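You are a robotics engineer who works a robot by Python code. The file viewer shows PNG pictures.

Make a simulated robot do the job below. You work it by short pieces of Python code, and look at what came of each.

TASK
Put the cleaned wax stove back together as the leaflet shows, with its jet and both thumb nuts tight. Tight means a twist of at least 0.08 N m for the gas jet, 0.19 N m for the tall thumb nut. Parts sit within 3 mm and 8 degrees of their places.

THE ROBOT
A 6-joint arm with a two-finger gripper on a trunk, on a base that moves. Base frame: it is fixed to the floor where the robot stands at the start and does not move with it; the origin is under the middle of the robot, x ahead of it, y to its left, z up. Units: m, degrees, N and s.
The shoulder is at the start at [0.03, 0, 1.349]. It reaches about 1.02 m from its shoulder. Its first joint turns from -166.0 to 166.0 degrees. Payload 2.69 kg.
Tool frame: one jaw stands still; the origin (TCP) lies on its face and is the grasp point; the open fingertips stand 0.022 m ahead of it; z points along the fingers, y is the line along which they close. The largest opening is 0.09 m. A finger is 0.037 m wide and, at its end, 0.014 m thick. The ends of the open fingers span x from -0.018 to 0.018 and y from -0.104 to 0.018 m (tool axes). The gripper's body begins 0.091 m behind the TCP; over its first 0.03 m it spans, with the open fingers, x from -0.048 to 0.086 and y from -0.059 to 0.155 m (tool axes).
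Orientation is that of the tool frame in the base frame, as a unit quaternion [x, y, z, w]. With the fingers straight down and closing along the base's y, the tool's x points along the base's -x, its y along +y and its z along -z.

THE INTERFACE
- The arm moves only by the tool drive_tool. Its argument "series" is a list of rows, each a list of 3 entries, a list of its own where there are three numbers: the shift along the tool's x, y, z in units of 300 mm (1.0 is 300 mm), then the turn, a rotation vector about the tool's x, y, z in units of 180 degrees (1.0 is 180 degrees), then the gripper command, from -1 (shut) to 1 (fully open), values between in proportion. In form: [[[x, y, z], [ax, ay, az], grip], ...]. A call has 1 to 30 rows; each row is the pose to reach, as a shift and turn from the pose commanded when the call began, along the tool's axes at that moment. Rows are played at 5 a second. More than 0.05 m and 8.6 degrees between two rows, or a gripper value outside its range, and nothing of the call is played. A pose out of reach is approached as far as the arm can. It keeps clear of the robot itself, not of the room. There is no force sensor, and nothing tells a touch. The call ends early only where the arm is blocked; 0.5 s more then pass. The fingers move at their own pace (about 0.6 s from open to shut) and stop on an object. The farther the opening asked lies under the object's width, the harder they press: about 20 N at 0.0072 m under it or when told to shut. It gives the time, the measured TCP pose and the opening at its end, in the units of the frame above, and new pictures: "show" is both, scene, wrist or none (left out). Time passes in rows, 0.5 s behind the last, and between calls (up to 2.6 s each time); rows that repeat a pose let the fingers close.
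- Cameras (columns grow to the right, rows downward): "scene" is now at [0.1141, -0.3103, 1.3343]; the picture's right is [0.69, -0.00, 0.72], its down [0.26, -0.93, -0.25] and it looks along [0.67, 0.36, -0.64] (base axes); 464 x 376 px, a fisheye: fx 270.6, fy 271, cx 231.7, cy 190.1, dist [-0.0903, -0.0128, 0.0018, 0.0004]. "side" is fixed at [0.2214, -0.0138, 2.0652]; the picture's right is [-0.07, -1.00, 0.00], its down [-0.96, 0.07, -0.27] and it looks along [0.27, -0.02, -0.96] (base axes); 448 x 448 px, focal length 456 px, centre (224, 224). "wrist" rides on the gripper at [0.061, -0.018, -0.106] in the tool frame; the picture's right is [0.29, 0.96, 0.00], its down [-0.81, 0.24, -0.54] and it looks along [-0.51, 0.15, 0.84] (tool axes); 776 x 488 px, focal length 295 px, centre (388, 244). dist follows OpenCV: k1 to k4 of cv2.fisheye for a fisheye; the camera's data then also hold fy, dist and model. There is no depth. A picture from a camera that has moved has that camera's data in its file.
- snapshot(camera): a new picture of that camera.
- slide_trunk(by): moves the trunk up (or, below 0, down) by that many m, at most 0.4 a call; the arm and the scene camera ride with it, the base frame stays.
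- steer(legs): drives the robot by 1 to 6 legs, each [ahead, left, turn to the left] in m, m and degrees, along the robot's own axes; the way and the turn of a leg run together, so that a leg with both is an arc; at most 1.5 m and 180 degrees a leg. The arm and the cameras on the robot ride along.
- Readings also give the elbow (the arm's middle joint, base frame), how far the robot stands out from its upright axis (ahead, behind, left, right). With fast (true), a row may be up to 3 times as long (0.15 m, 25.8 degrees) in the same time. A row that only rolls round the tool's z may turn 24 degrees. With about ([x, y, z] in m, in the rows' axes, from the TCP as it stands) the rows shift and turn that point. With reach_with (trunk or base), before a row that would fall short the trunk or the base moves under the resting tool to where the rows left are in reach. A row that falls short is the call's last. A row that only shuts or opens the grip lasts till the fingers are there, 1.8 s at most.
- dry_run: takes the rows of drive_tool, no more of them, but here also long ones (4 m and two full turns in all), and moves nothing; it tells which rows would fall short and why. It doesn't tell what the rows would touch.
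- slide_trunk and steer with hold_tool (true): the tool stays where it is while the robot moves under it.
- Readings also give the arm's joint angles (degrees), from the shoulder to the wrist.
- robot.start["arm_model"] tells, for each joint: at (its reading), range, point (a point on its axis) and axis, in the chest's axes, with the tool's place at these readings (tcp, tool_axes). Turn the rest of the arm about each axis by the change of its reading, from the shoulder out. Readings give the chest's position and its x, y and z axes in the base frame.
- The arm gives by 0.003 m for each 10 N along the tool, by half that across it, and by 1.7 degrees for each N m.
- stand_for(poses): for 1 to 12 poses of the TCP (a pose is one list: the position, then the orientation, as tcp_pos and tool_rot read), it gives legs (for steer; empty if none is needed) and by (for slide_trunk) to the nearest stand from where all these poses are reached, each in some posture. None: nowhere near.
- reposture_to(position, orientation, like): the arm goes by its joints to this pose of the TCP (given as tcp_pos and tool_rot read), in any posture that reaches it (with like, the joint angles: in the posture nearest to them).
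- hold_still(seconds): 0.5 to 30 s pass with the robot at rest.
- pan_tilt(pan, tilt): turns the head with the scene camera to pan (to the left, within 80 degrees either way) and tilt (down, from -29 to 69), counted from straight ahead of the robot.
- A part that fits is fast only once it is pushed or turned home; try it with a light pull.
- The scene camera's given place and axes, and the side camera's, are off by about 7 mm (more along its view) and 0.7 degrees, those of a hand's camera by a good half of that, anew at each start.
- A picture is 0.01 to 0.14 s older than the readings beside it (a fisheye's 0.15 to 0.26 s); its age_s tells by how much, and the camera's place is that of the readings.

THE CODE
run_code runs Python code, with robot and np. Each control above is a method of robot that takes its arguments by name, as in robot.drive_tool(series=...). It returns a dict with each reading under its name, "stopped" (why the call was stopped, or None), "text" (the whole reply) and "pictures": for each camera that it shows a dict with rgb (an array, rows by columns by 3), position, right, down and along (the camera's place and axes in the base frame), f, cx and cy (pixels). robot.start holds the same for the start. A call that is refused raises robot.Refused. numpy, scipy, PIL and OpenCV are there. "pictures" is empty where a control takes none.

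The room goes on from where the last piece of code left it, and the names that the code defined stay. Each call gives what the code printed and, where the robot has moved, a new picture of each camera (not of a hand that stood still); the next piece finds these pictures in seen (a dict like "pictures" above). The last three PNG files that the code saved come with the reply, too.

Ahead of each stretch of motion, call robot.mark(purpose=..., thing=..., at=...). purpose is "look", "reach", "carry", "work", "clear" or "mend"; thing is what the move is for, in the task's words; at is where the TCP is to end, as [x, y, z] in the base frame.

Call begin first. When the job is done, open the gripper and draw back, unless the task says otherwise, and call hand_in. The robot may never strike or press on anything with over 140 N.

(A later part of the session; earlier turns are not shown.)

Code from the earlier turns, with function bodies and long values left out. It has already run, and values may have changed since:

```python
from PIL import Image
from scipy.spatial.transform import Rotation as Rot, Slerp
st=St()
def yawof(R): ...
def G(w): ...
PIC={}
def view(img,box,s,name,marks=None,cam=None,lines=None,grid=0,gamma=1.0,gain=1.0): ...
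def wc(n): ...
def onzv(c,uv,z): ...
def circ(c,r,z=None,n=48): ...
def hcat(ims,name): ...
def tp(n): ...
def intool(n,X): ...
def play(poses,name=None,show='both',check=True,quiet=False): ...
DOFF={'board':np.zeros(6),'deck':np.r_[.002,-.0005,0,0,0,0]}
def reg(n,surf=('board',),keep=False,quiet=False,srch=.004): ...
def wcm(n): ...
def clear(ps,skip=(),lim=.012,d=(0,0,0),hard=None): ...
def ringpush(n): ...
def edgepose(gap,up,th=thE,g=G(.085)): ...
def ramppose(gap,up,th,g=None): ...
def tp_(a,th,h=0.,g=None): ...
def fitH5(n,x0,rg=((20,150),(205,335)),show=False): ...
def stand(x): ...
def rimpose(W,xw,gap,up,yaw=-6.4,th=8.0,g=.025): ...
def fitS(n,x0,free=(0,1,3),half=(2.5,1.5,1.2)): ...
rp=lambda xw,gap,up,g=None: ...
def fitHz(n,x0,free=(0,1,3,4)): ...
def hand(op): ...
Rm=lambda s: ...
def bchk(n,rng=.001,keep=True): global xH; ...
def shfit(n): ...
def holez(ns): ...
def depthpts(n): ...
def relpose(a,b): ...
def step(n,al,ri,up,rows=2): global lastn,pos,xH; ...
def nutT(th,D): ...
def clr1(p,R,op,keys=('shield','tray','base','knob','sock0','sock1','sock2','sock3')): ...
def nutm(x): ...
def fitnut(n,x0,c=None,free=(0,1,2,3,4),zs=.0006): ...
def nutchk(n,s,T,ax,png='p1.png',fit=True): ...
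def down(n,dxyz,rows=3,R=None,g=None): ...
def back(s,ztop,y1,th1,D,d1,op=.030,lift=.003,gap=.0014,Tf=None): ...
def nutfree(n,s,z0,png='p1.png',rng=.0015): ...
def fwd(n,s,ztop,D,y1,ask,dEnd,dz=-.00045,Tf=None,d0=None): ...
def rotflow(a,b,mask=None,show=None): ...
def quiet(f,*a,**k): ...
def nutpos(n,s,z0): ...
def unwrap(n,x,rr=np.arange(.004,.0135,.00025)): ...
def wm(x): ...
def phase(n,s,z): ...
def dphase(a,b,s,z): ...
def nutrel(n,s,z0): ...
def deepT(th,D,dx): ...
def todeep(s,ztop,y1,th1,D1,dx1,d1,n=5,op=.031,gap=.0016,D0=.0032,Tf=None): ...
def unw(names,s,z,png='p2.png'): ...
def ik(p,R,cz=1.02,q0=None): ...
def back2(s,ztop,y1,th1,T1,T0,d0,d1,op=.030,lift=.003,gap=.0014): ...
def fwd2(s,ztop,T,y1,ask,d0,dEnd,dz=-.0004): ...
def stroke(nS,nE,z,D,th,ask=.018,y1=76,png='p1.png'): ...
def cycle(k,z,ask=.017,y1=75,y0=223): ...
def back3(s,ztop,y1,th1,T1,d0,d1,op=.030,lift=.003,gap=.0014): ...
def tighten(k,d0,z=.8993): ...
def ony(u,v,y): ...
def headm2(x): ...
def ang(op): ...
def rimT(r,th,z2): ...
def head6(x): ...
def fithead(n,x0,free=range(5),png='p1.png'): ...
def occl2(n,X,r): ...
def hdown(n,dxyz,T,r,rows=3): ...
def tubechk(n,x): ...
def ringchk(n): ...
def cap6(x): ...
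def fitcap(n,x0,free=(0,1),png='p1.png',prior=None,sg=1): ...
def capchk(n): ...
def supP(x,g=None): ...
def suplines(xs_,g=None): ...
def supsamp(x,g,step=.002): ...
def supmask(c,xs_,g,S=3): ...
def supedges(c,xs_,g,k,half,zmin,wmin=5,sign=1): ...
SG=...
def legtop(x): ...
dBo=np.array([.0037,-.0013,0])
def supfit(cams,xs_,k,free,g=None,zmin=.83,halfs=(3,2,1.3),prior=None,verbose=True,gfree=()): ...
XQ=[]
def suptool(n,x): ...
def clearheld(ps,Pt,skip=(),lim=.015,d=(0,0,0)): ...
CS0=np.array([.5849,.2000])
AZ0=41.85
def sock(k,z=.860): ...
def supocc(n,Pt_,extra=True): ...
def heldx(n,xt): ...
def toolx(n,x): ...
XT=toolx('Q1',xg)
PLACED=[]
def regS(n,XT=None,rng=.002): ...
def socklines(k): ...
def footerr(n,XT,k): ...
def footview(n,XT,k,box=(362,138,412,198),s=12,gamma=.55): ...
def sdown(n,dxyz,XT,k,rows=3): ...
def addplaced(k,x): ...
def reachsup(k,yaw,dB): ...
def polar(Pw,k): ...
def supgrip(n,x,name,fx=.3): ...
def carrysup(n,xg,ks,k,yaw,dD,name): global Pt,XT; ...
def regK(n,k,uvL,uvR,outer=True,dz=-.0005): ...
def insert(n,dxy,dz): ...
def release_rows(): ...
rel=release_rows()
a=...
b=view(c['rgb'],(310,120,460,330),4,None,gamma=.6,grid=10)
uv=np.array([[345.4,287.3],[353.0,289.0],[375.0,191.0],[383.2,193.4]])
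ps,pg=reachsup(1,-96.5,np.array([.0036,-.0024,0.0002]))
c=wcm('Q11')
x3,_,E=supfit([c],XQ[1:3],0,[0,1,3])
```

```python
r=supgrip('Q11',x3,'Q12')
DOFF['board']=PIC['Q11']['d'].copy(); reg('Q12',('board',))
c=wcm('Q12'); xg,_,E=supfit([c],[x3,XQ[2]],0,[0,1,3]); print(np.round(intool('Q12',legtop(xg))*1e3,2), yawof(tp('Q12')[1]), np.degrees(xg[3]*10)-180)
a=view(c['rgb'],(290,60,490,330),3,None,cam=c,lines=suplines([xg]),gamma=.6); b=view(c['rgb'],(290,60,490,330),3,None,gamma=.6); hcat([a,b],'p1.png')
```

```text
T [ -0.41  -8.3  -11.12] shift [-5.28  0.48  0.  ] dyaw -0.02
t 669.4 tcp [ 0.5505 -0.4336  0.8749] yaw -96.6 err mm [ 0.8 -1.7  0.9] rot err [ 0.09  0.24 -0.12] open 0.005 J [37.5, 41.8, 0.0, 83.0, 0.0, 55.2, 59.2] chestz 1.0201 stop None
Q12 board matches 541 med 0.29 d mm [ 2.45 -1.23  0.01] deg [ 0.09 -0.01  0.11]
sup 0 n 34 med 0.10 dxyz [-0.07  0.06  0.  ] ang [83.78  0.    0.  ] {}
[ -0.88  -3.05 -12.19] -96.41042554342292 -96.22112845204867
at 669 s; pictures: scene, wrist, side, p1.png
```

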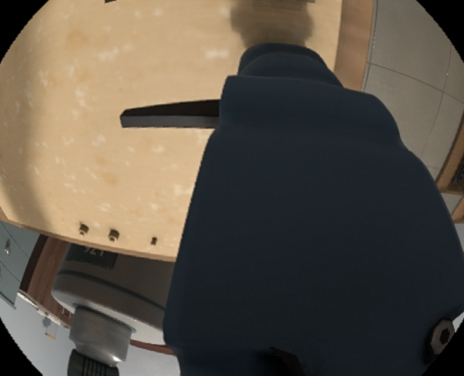

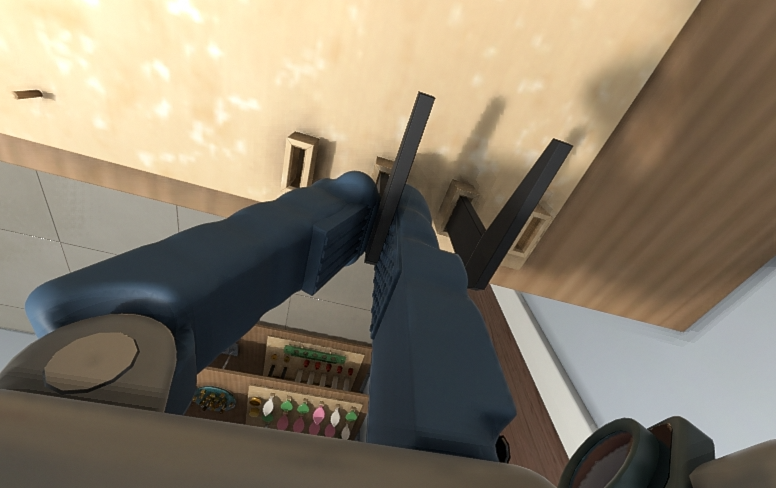

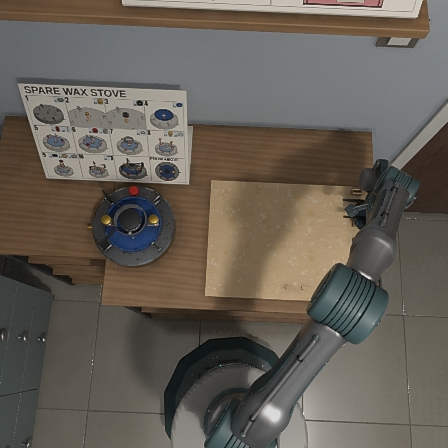

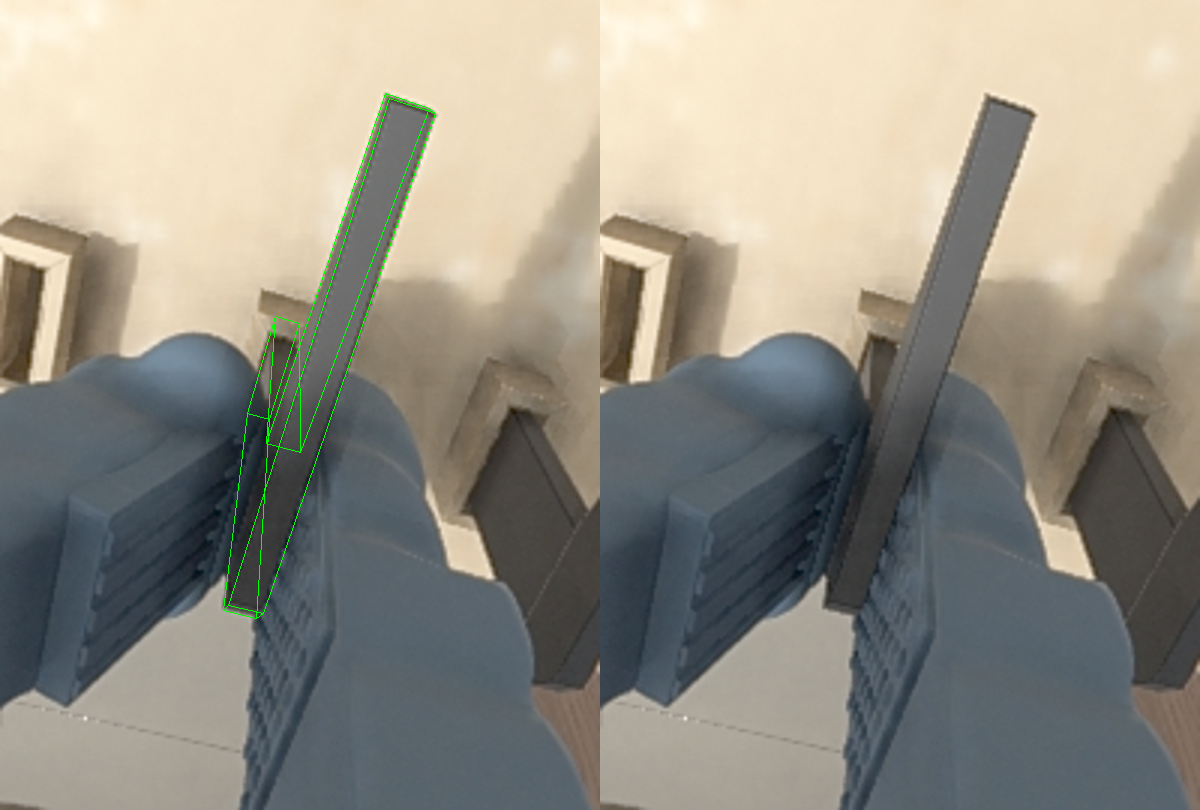

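```python
dD=np.array([.0080,.0003,-.0003])
ps,p1=carrysup('Q12',xg,1,3,AZ0+270-360-.05,dD,'Q13')
robot.mark(purpose='carry',thing='pan support',at=[float(a) for a in p1-[0,0,.021]])
r=play(ps,'Q13',show='wrist')
DOFF['deck']=np.r_[dD,.0004,.002,-.002]; regS('Q13',XT); DOFF['deck']=PIC['Q13']['d'].copy()
e=footerr('Q13',XT,3); footview('Q13',XT,3)
c=wc('Q13'); view(c['rgb'],(200,0,776,280),3,'p2.png',cam=c,lines=suplines([heldx('Q13',XT)]+PLACED[:1])+sum([socklines(k) for k in range(4)],[]),gamma=.6)
```

```text
TF [-0.99 -3.04 63.61]
[0.6414 0.1322 0.9289] (array([-17.,  37.,   0.,  83.,   0.,  60.,  65.]), 0.0)
8 rows;
13 rows;
held: 
held: sock3 5.0@12, tray 6.0@12
t 674.9 tcp [0.6464 0.1307 0.9277] yaw -48.8 err mm [ 5.  -1.5 -1.2] rot err [ 0.    0.   -0.57] open 0.005 J [-16.6, 37.1, 0.0, 82.5, -0.1, 60.2, 65.5] chestz 1.0214 stop None
Q13 edges 98 med 0.10 d mm [ 8.95  0.81 -0.65] deg [ 0.03  0.12 -0.11]
scores [80, 80, 80, 80]
Q13 foot-socket mm [0.81 0.54 4.65] radial 0.14 lateral 0.97 az err 0.03 tilt [-0.04  0.06]
at 675 s; pictures: scene, wrist, side, p1.png, p2.png
```

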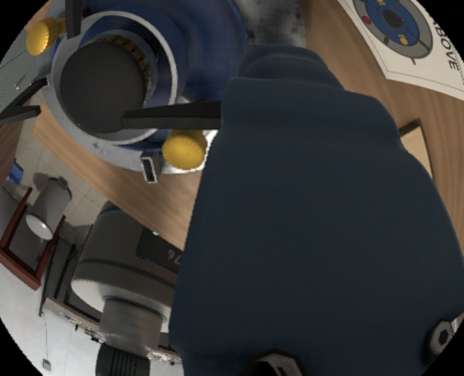

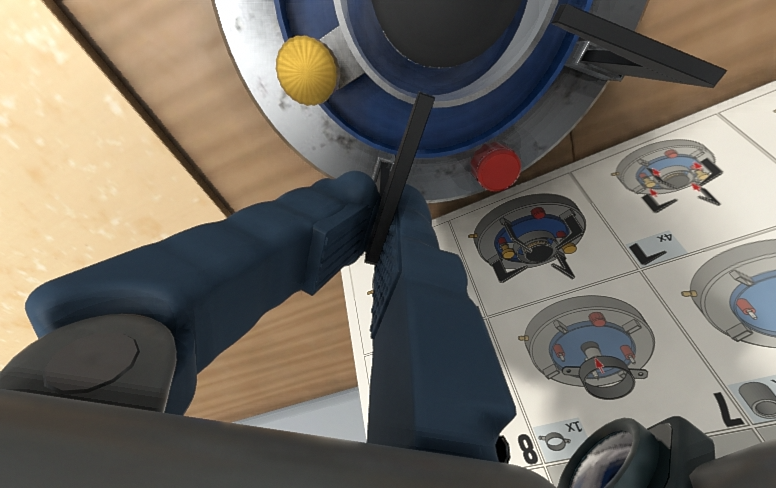

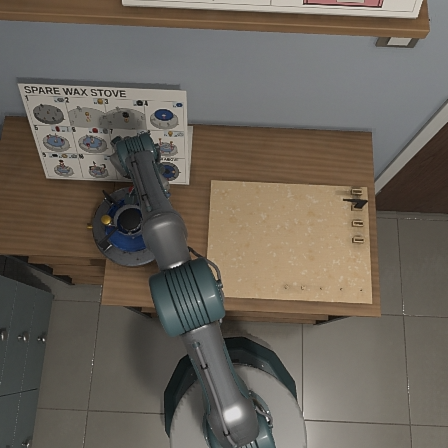

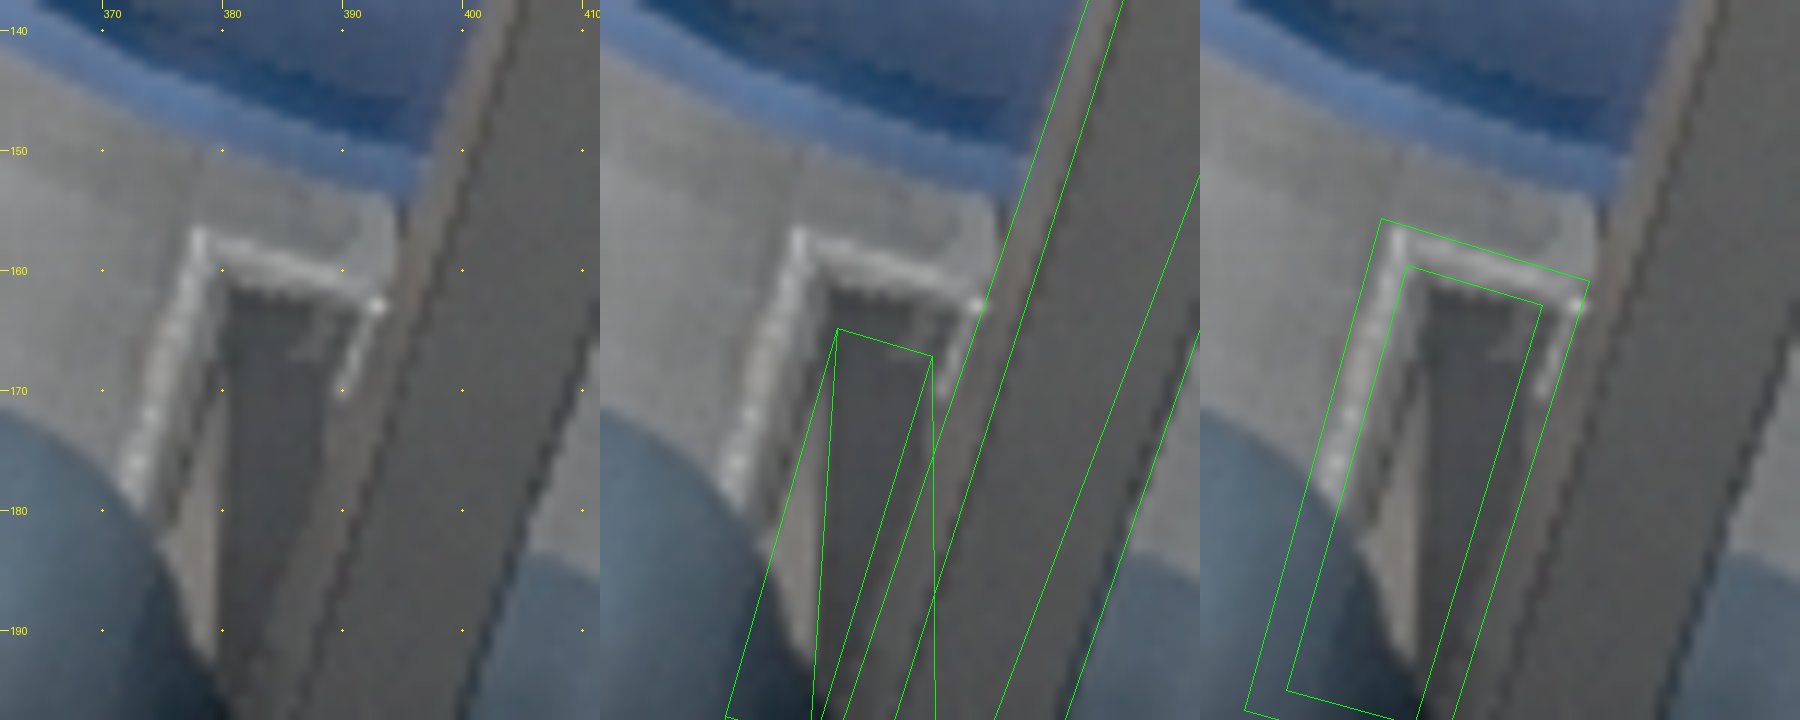

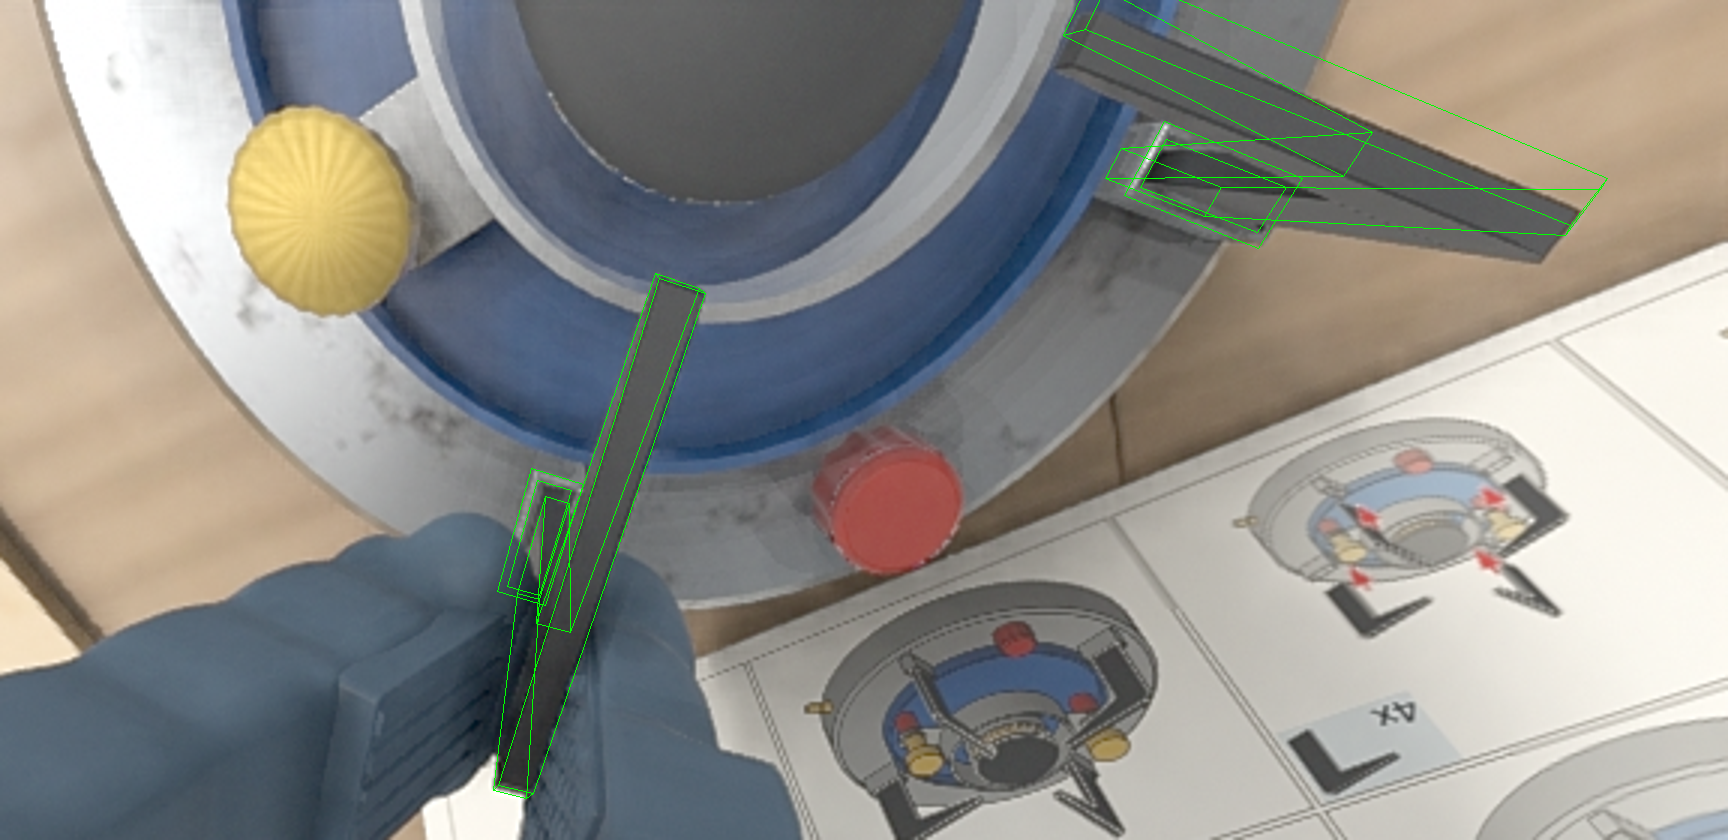

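```python
c=wcm('Q13'); c5=wcm('Q5')
def leanx(k,latfoot,lattop,rad=0.,dz=0.,daz=0.):
    al=np.radians(AZ0+90*k); er=np.r_[np.cos(al),np.sin(al),0]; el=np.r_[-np.sin(al),np.cos(al),0]
    ang=(lattop-latfoot)/SG['H']; rv=np.cross([0,0,1],el)*ang
    return np.r_[np.r_[CS0,.920+dz]+er*(.0943+SG['W']/2+rad)+el*lattop,(al+np.pi+daz)/10,rv[0]/10,rv[1]/10]
xl=leanx(0,.0006,-.0030)
xf,_,E=supfit([c],[xl],0,[0,1,2,3,4,5],zmin=.865,prior=np.array([.002,.002,.0004,.003,.003,.003]))
a,b=supP(xf); m=(a+b)/2; print('foot',polar((m[0]+m[6])/2,0),'top outer',polar(m[2],0),'tip',polar(m[3],0),np.round(m[[0,2,3],2],4))
a=view(c['rgb'],(540,0,740,110),6,None,cam=c,lines=suplines([xf])+socklines(0),gamma=.5); b=view(c['rgb'],(540,0,740,110),6,None,gamma=.5,grid=10)
W=Image.new('RGB',(1200,1320)); W.paste(a,(0,0)); W.paste(b,(0,660)); W.save('p1.png')
```

```text
sup 0 n 87 med 0.10 dxyz [-0.42 -0.03  0.31] ang [221.98   1.72   1.74] {}
foot [93.76  0.46] top outer [100.83  -2.75] tip [35.92 -2.9 ] [0.8446 0.9203 0.9205]
at 675 s; pictures: p1.png
```

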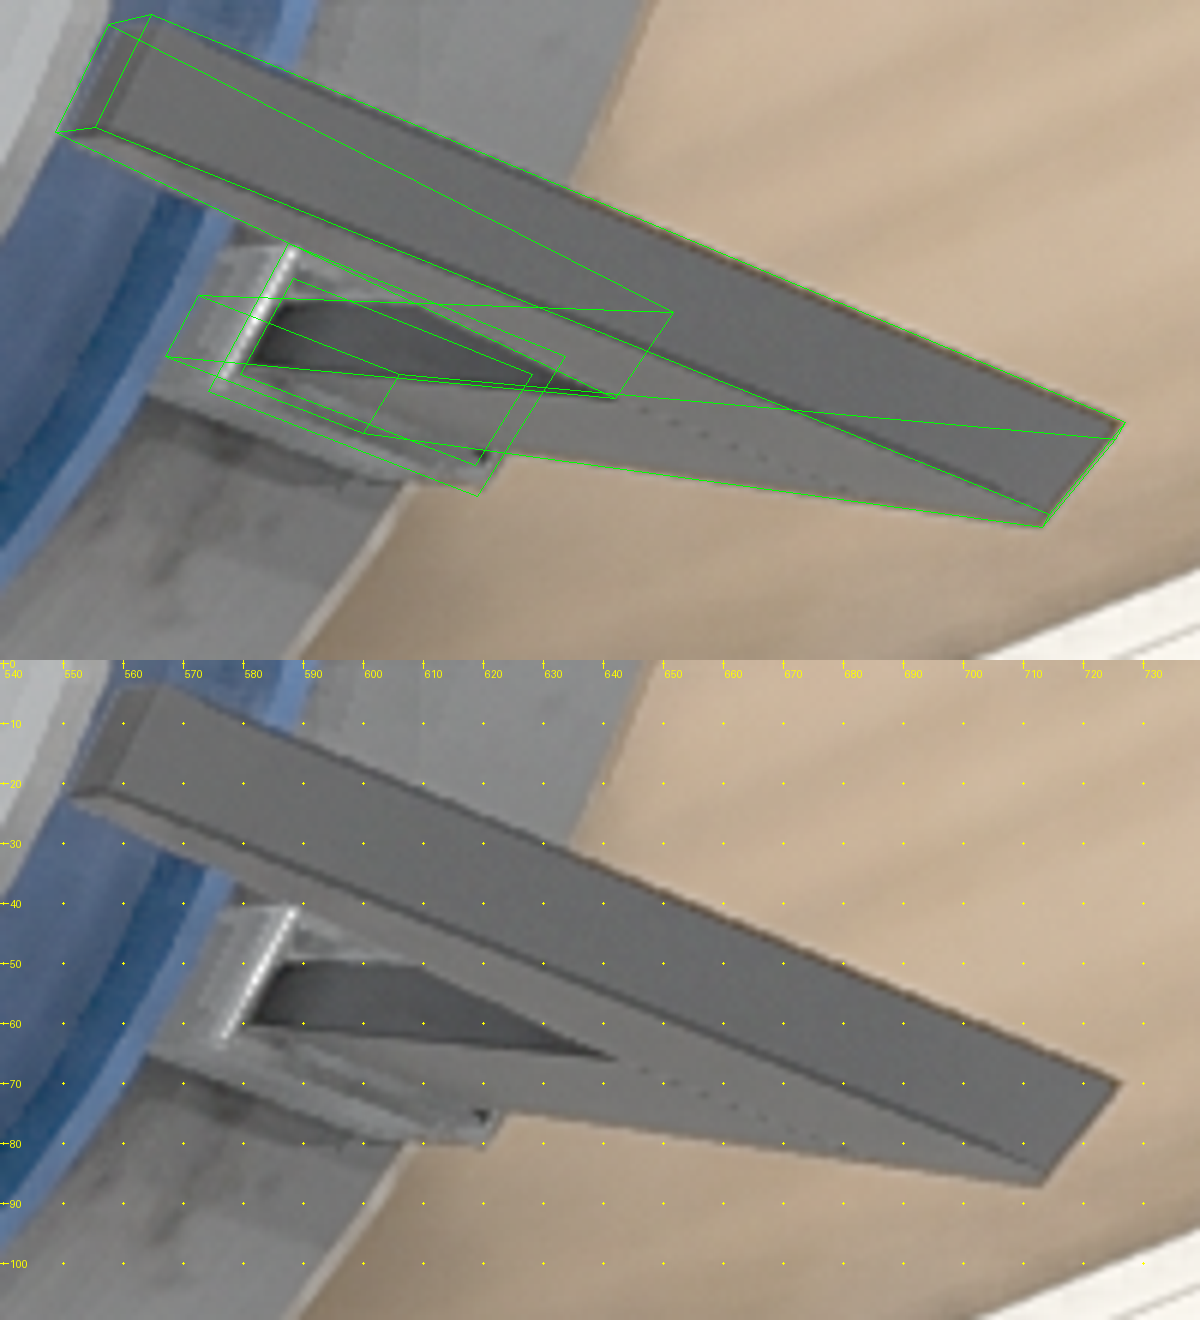

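```python
PLACED[0]=xf.copy()
r=insert('Q14',[-.25,-.35],-22.0)
regS('Q14',XT,rng=.0012); e=footerr('Q14',XT,3); footview('Q14',XT,3)
c=wc('Q14'); view(c['rgb'],(200,0,776,280),3,'p2.png',cam=c,lines=suplines([heldx('Q14',XT)]+PLACED[:1]),gamma=.6)
```

```text
t 676.4 tcp [0.6465 0.1292 0.907 ] yaw -48.7 err mm [ 5.3 -2.7  0.1] rot err [ 0.01 -0.26 -0.47] open 0.0052 J [-16.6, 38.2, 0.0, 84.0, 0.0, 57.4, 65.4] chestz 1.0215 stop None
Q14 edges 97 med 0.11 d mm [8.66 1.24 1.07] deg [ 0.04  0.11 -0.11]
scores [76, 75, 75, 75]
Q14 foot-socket mm [  0.29   0.64 -15.62] radial -0.28 lateral 0.64 az err 0.03 tilt [-0.03  0.05]
at 676 s; pictures: scene, wrist, side, p1.png, p2.png
```

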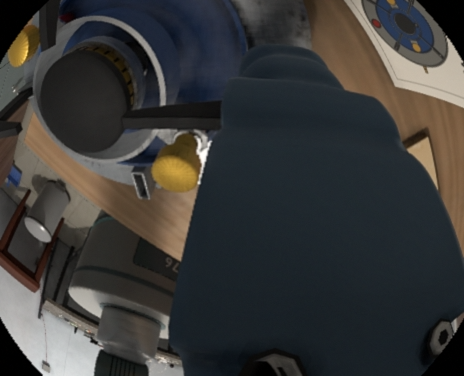

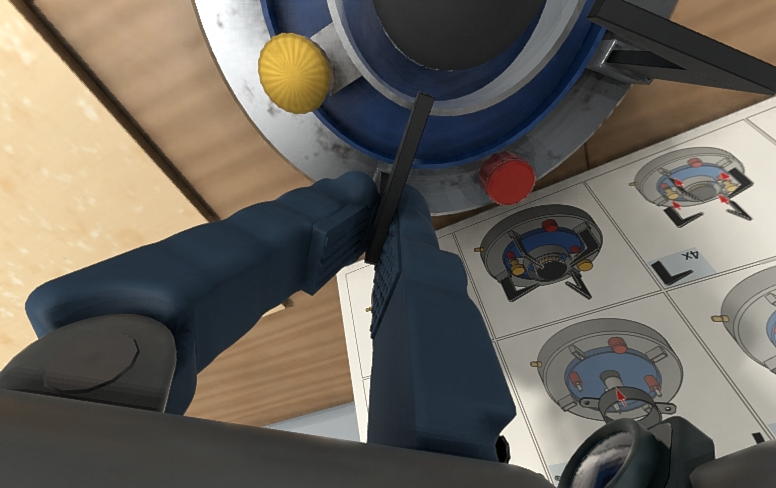

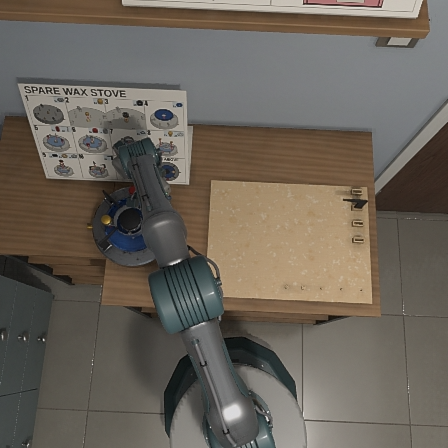

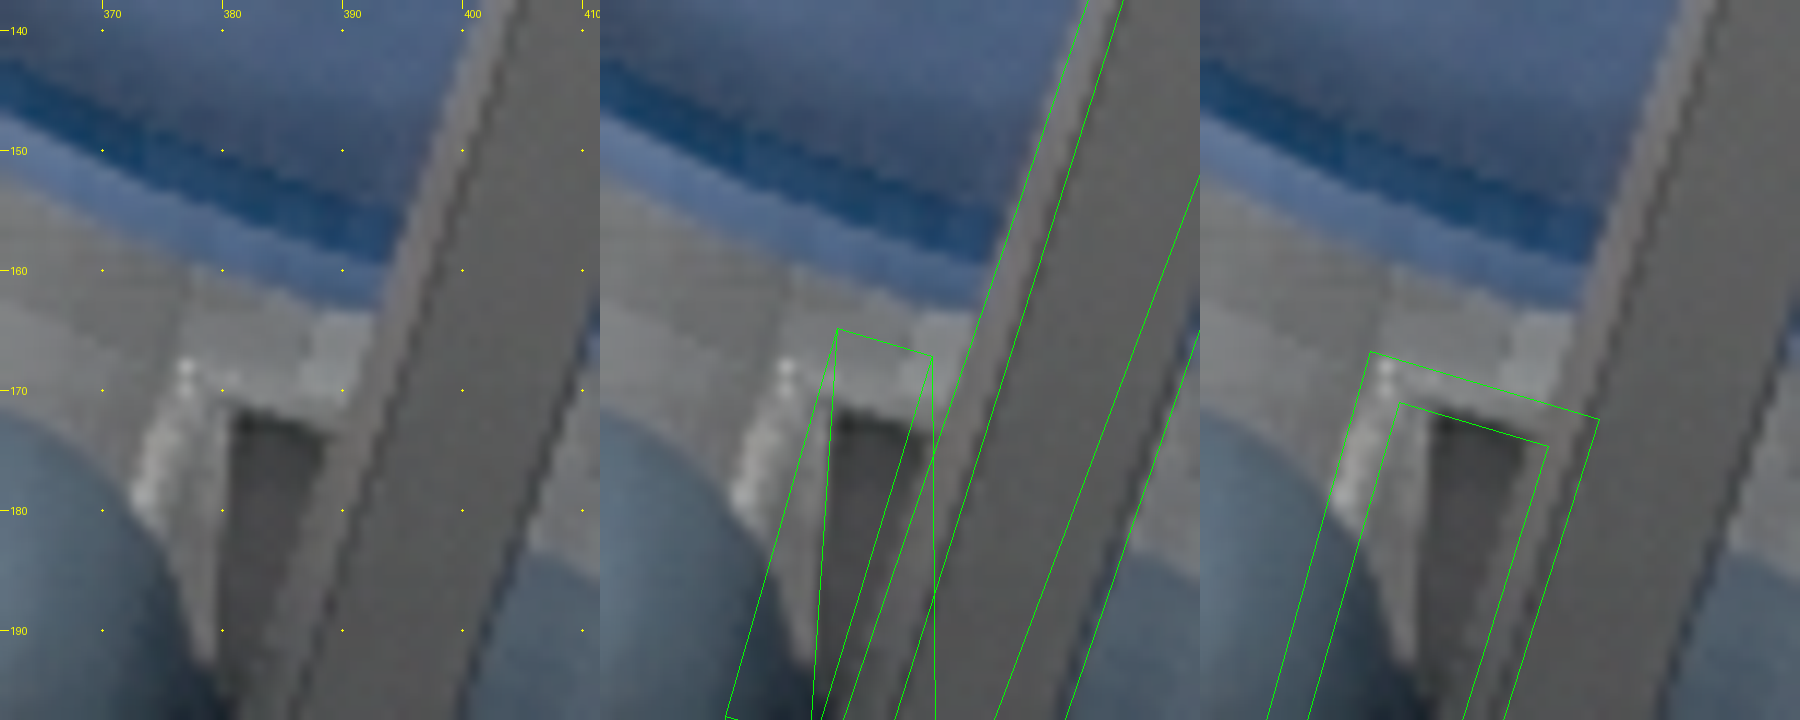

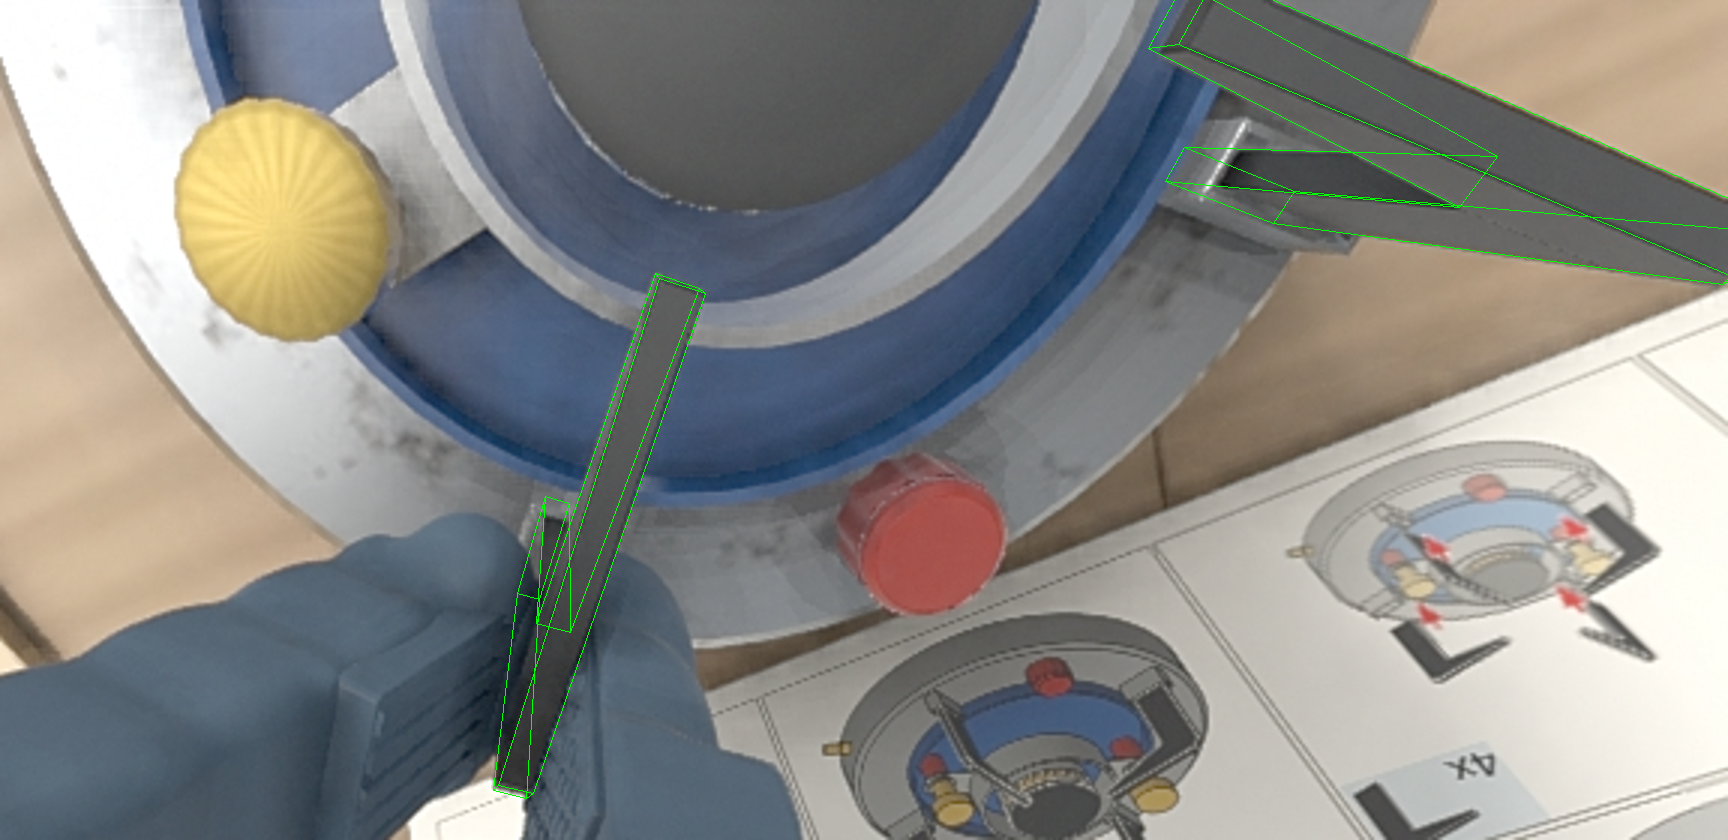

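```python
addplaced(3,heldx('Q14',XT))
rel=release_rows()
robot.mark(purpose='clear',thing='pan support',at=[float(a) for a in rel[-1][0]])
r=play(rel,'Q15',show='wrist')
DOFF['deck']=PIC['Q13']['d'].copy()-[.0007,.0007,0,0,0,0]; regS('Q15'); c=wc('Q15')
a=view(c['rgb'],(320,20,470,230),4,None,cam=c,lines=suplines(PLACED),gamma=.6); b=view(c['rgb'],(320,20,470,230),4,None,gamma=.6,grid=10); hcat([a,b],'p2.png')
```

```text
t 678.4 tcp [0.6486 0.133  0.9459] yaw -48.7 err mm [ 4.4 -1.5 -1.5] rot err [ 0.    0.   -0.47] open 0.02 J [-16.8, 36.4, 0.0, 80.9, 0.0, 62.5, 65.6] chestz 1.0214 stop None
Q15 edges 97 med 0.10 d mm [ 7.51  0.89 -1.44] deg [ 0.03  0.12 -0.11]
scores [80, 79, 78, 78]
at 678 s; pictures: scene, wrist, side, p2.png
```

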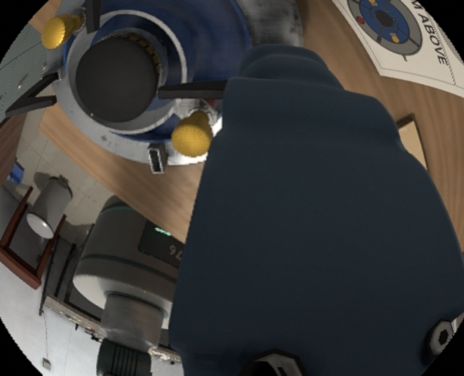

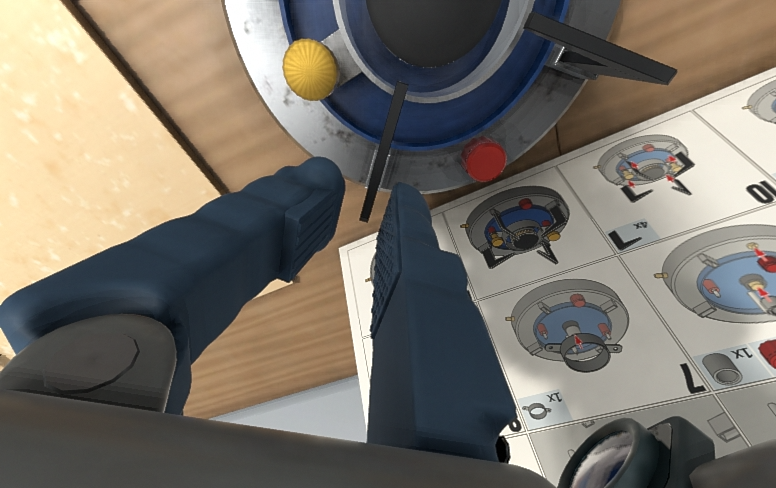

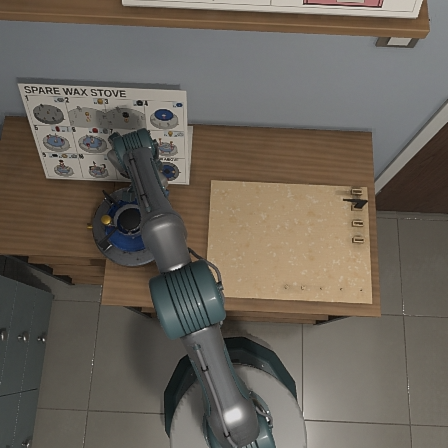

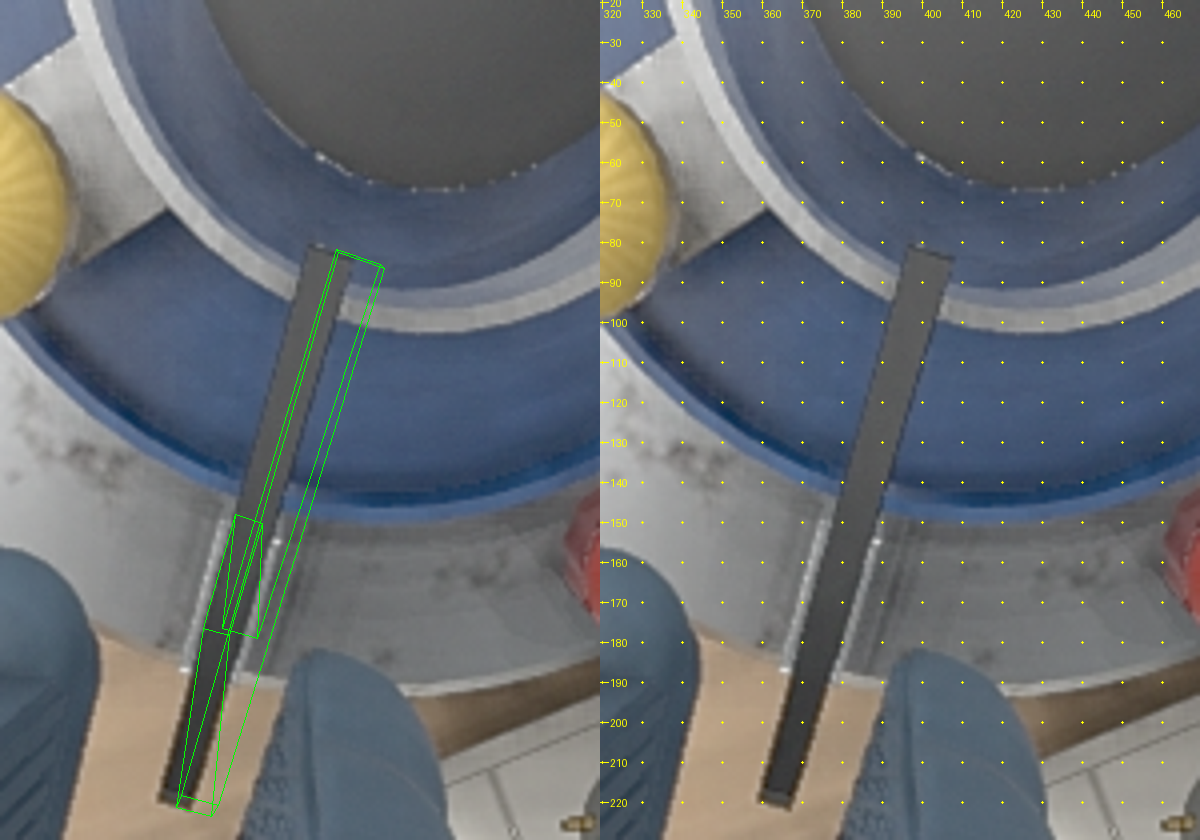

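```python
c=wcm('Q15')
def supreport(x,k):
    a,b=supP(x); m=(a+b)/2; R_=Rot.from_rotvec([x[4]*10,x[5]*10,0]); cen=(m[0]+m[3])/2
    print('sock',k,'foot',polar((m[0]+m[6])/2,k),'top outer',polar(m[2],k),'tip',polar(m[3],k),'z',np.round(m[[0,2,3],2],4),'lean %.1f'%np.degrees(R_.magnitude()))
x0f,_,E=supfit([c,wcm('Q13'),wcm('Q14')],[PLACED[0]],0,[0,1,2,3,4,5],zmin=.865,prior=np.array([.002,.002,.0006,.003,.003,.003])); supreport(x0f,0)
x3f,_,E=supfit([c],[leanx(3,.0004,-.0027,rad=-.0003,dz=.0003)],0,[0,1,3],zmin=.90); supreport(x3f,3)
a=view(c['rgb'],(320,20,470,230),4,None,cam=c,lines=suplines([x3f])+socklines(3),gamma=.6); b=view(c['rgb'],(510,0,700,110),5,None,cam=c,lines=suplines([x0f])+socklines(0),gamma=.6); hcat([a,b],'p2.png')
```

```text
sup 0 n 230 med 0.18 dxyz [ 0.42  0.46 -0.57] ang [221.66   2.46   1.2 ] {}
sock 0 foot [95.58  0.83] top outer [101.45  -2.67] tip [36.55 -2.44] z [0.844  0.9197 0.9188] lean 2.7
sup 0 n 124 med 0.22 dxyz [0.33 0.21 0.  ] ang [492.09   1.56  -1.75] {}
sock 3 foot [94.06  0.74] top outer [100.92  -2.33] tip [36.02 -2.61] z [0.8446 0.9203 0.9203] lean 2.3
at 678 s; pictures: p2.png
```

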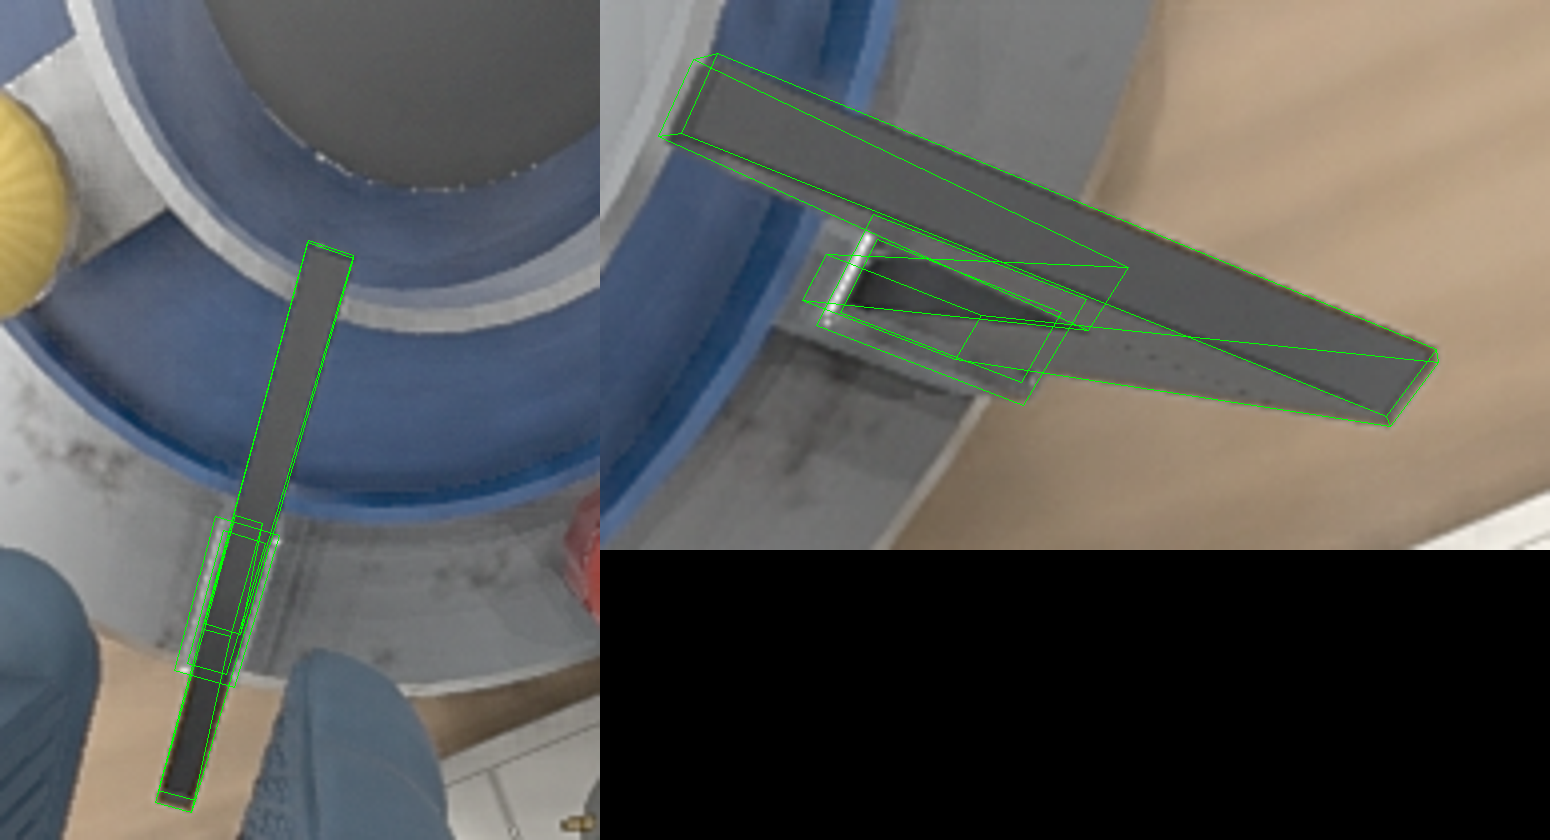

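```python
PLACED[0]=x0f.copy(); PLACED[2]=x3f.copy()
ps,pg=reachsup(2,83.8,np.array([.0028,-.0023,0.0005]))
clear(ps[:6],d=[.008,0,-.001],hard=.003); clear(ps[6:],d=dBo,hard=.004)
robot.mark(purpose='reach',thing='pan support',at=[float(a) for a in pg])
r=play(ps,'Q16',show='wrist')
DOFF['board']=PIC['Q6']['d'].copy(); reg('Q16',('board',))
c=wcm('Q16'); x4,_,E=supfit([c],XQ[2:3],0,[0,1,3]); print(np.round(intool('Q16',legtop(x4))*1e3,2), yawof(tp('Q16')[1]), np.degrees(x4[3]*10))
view(c['rgb'],(0,0,776,488),1.5,'p1.png',cam=c,lines=suplines([x4]))
```

```text
6 rows;
17 rows; fix-leg2 5.3@14, fix-sup2 5.4@14, mov-sup2 8.6@15, mov-leg2 8.6@15
t 684.0 tcp [ 0.5869 -0.4376  0.8742] yaw 83.5 err mm [ 2.3 -1.8  0.5] rot err [ 0.01  0.16 -0.29] open 0.02 J [35.9, 46.0, 0.0, 74.9, 0.0, 58.9, -119.2] chestz 1.0199 stop None
Q16 board matches 1036 med 0.14 d mm [ 1.79 -1.55 -0.03] deg [-0.01  0.15 -0.19]
sup 0 n 116 med 0.18 dxyz [ 0.21 -0.3   0.  ] ang [83.53  0.    0.  ] {}
[  0.89 -10.75 -12.56] 83.60992366103679 83.53423023852288
at 684 s; pictures: scene, wrist, side, p1.png
```

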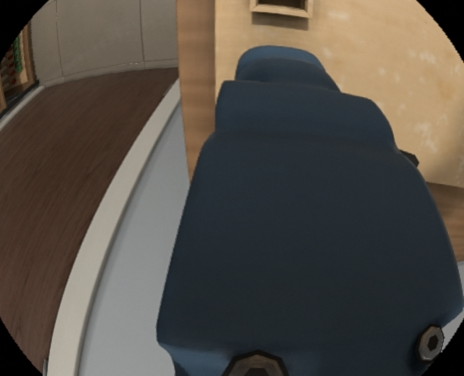

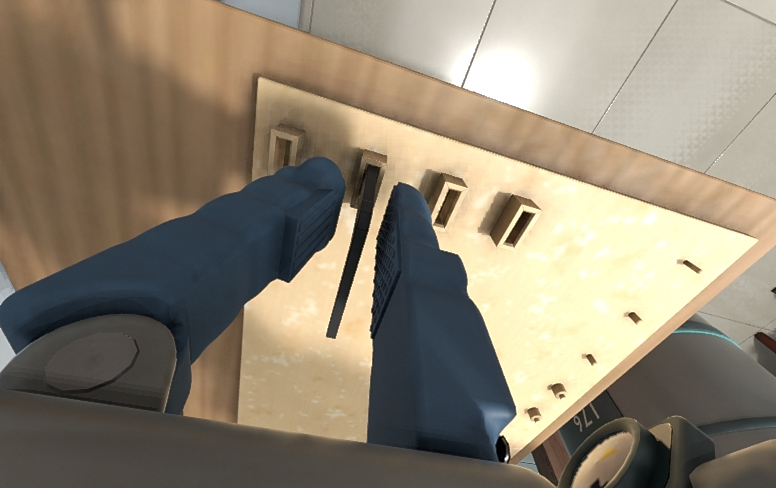

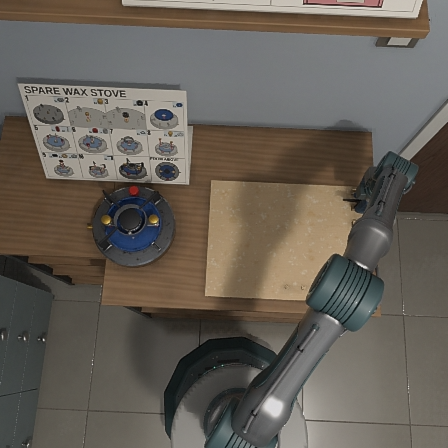

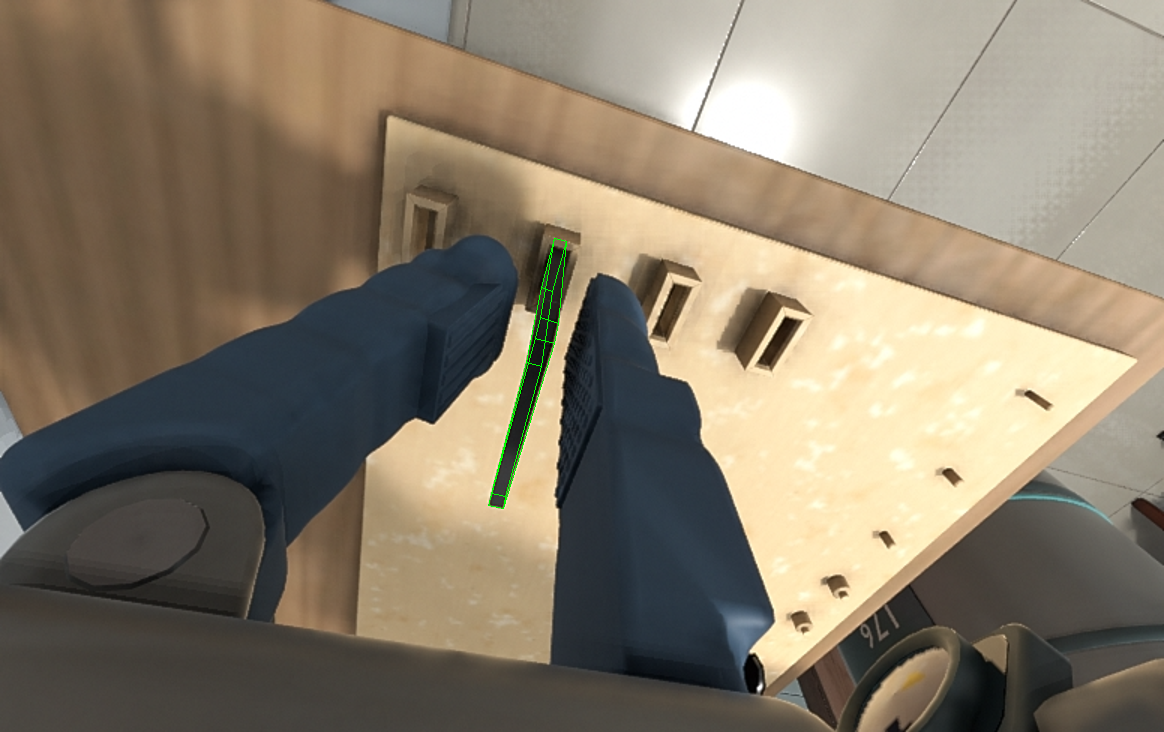

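```python
r=supgrip('Q16',x4,'Q17')
DOFF['board']=PIC['Q16']['d'].copy(); reg('Q17',('board',))
c=wcm('Q17'); xg,_,E=supfit([c],[x4],0,[0,1,3]); print(np.round(intool('Q17',legtop(xg))*1e3,2), yawof(tp('Q17')[1]), np.degrees(xg[3]*10))
a=view(c['rgb'],(300,130,460,360),4,None,cam=c,lines=suplines([xg]),gamma=.6); b=view(c['rgb'],(300,130,460,360),4,None,gamma=.6); hcat([a,b],'p1.png')
```

```text
T [  0.89 -10.75 -12.56] shift [ 7.68 -1.1   0.  ] dyaw -0.08
t 685.5 tcp [ 0.5935 -0.439   0.8747] yaw 83.4 err mm [ 1.2 -2.1  1. ] rot err [ 0.24 -0.09 -0.3 ] open 0.0048 J [35.7, 46.7, 0.0, 73.4, 0.3, 59.6, -119.2] chestz 1.0199 stop None
Q17 board matches 1071 med 0.14 d mm [ 1.46 -1.45  0.95] deg [ 0.11 -0.16 -0.1 ]
sup 0 n 44 med 0.14 dxyz [-0.35 -0.23  0.  ] ang [83.56  0.    0.  ] {}
[  0.94  -3.07 -11.55] 83.62868826068299 83.56246515930465
at 686 s; pictures: scene, wrist, side, p1.png
```

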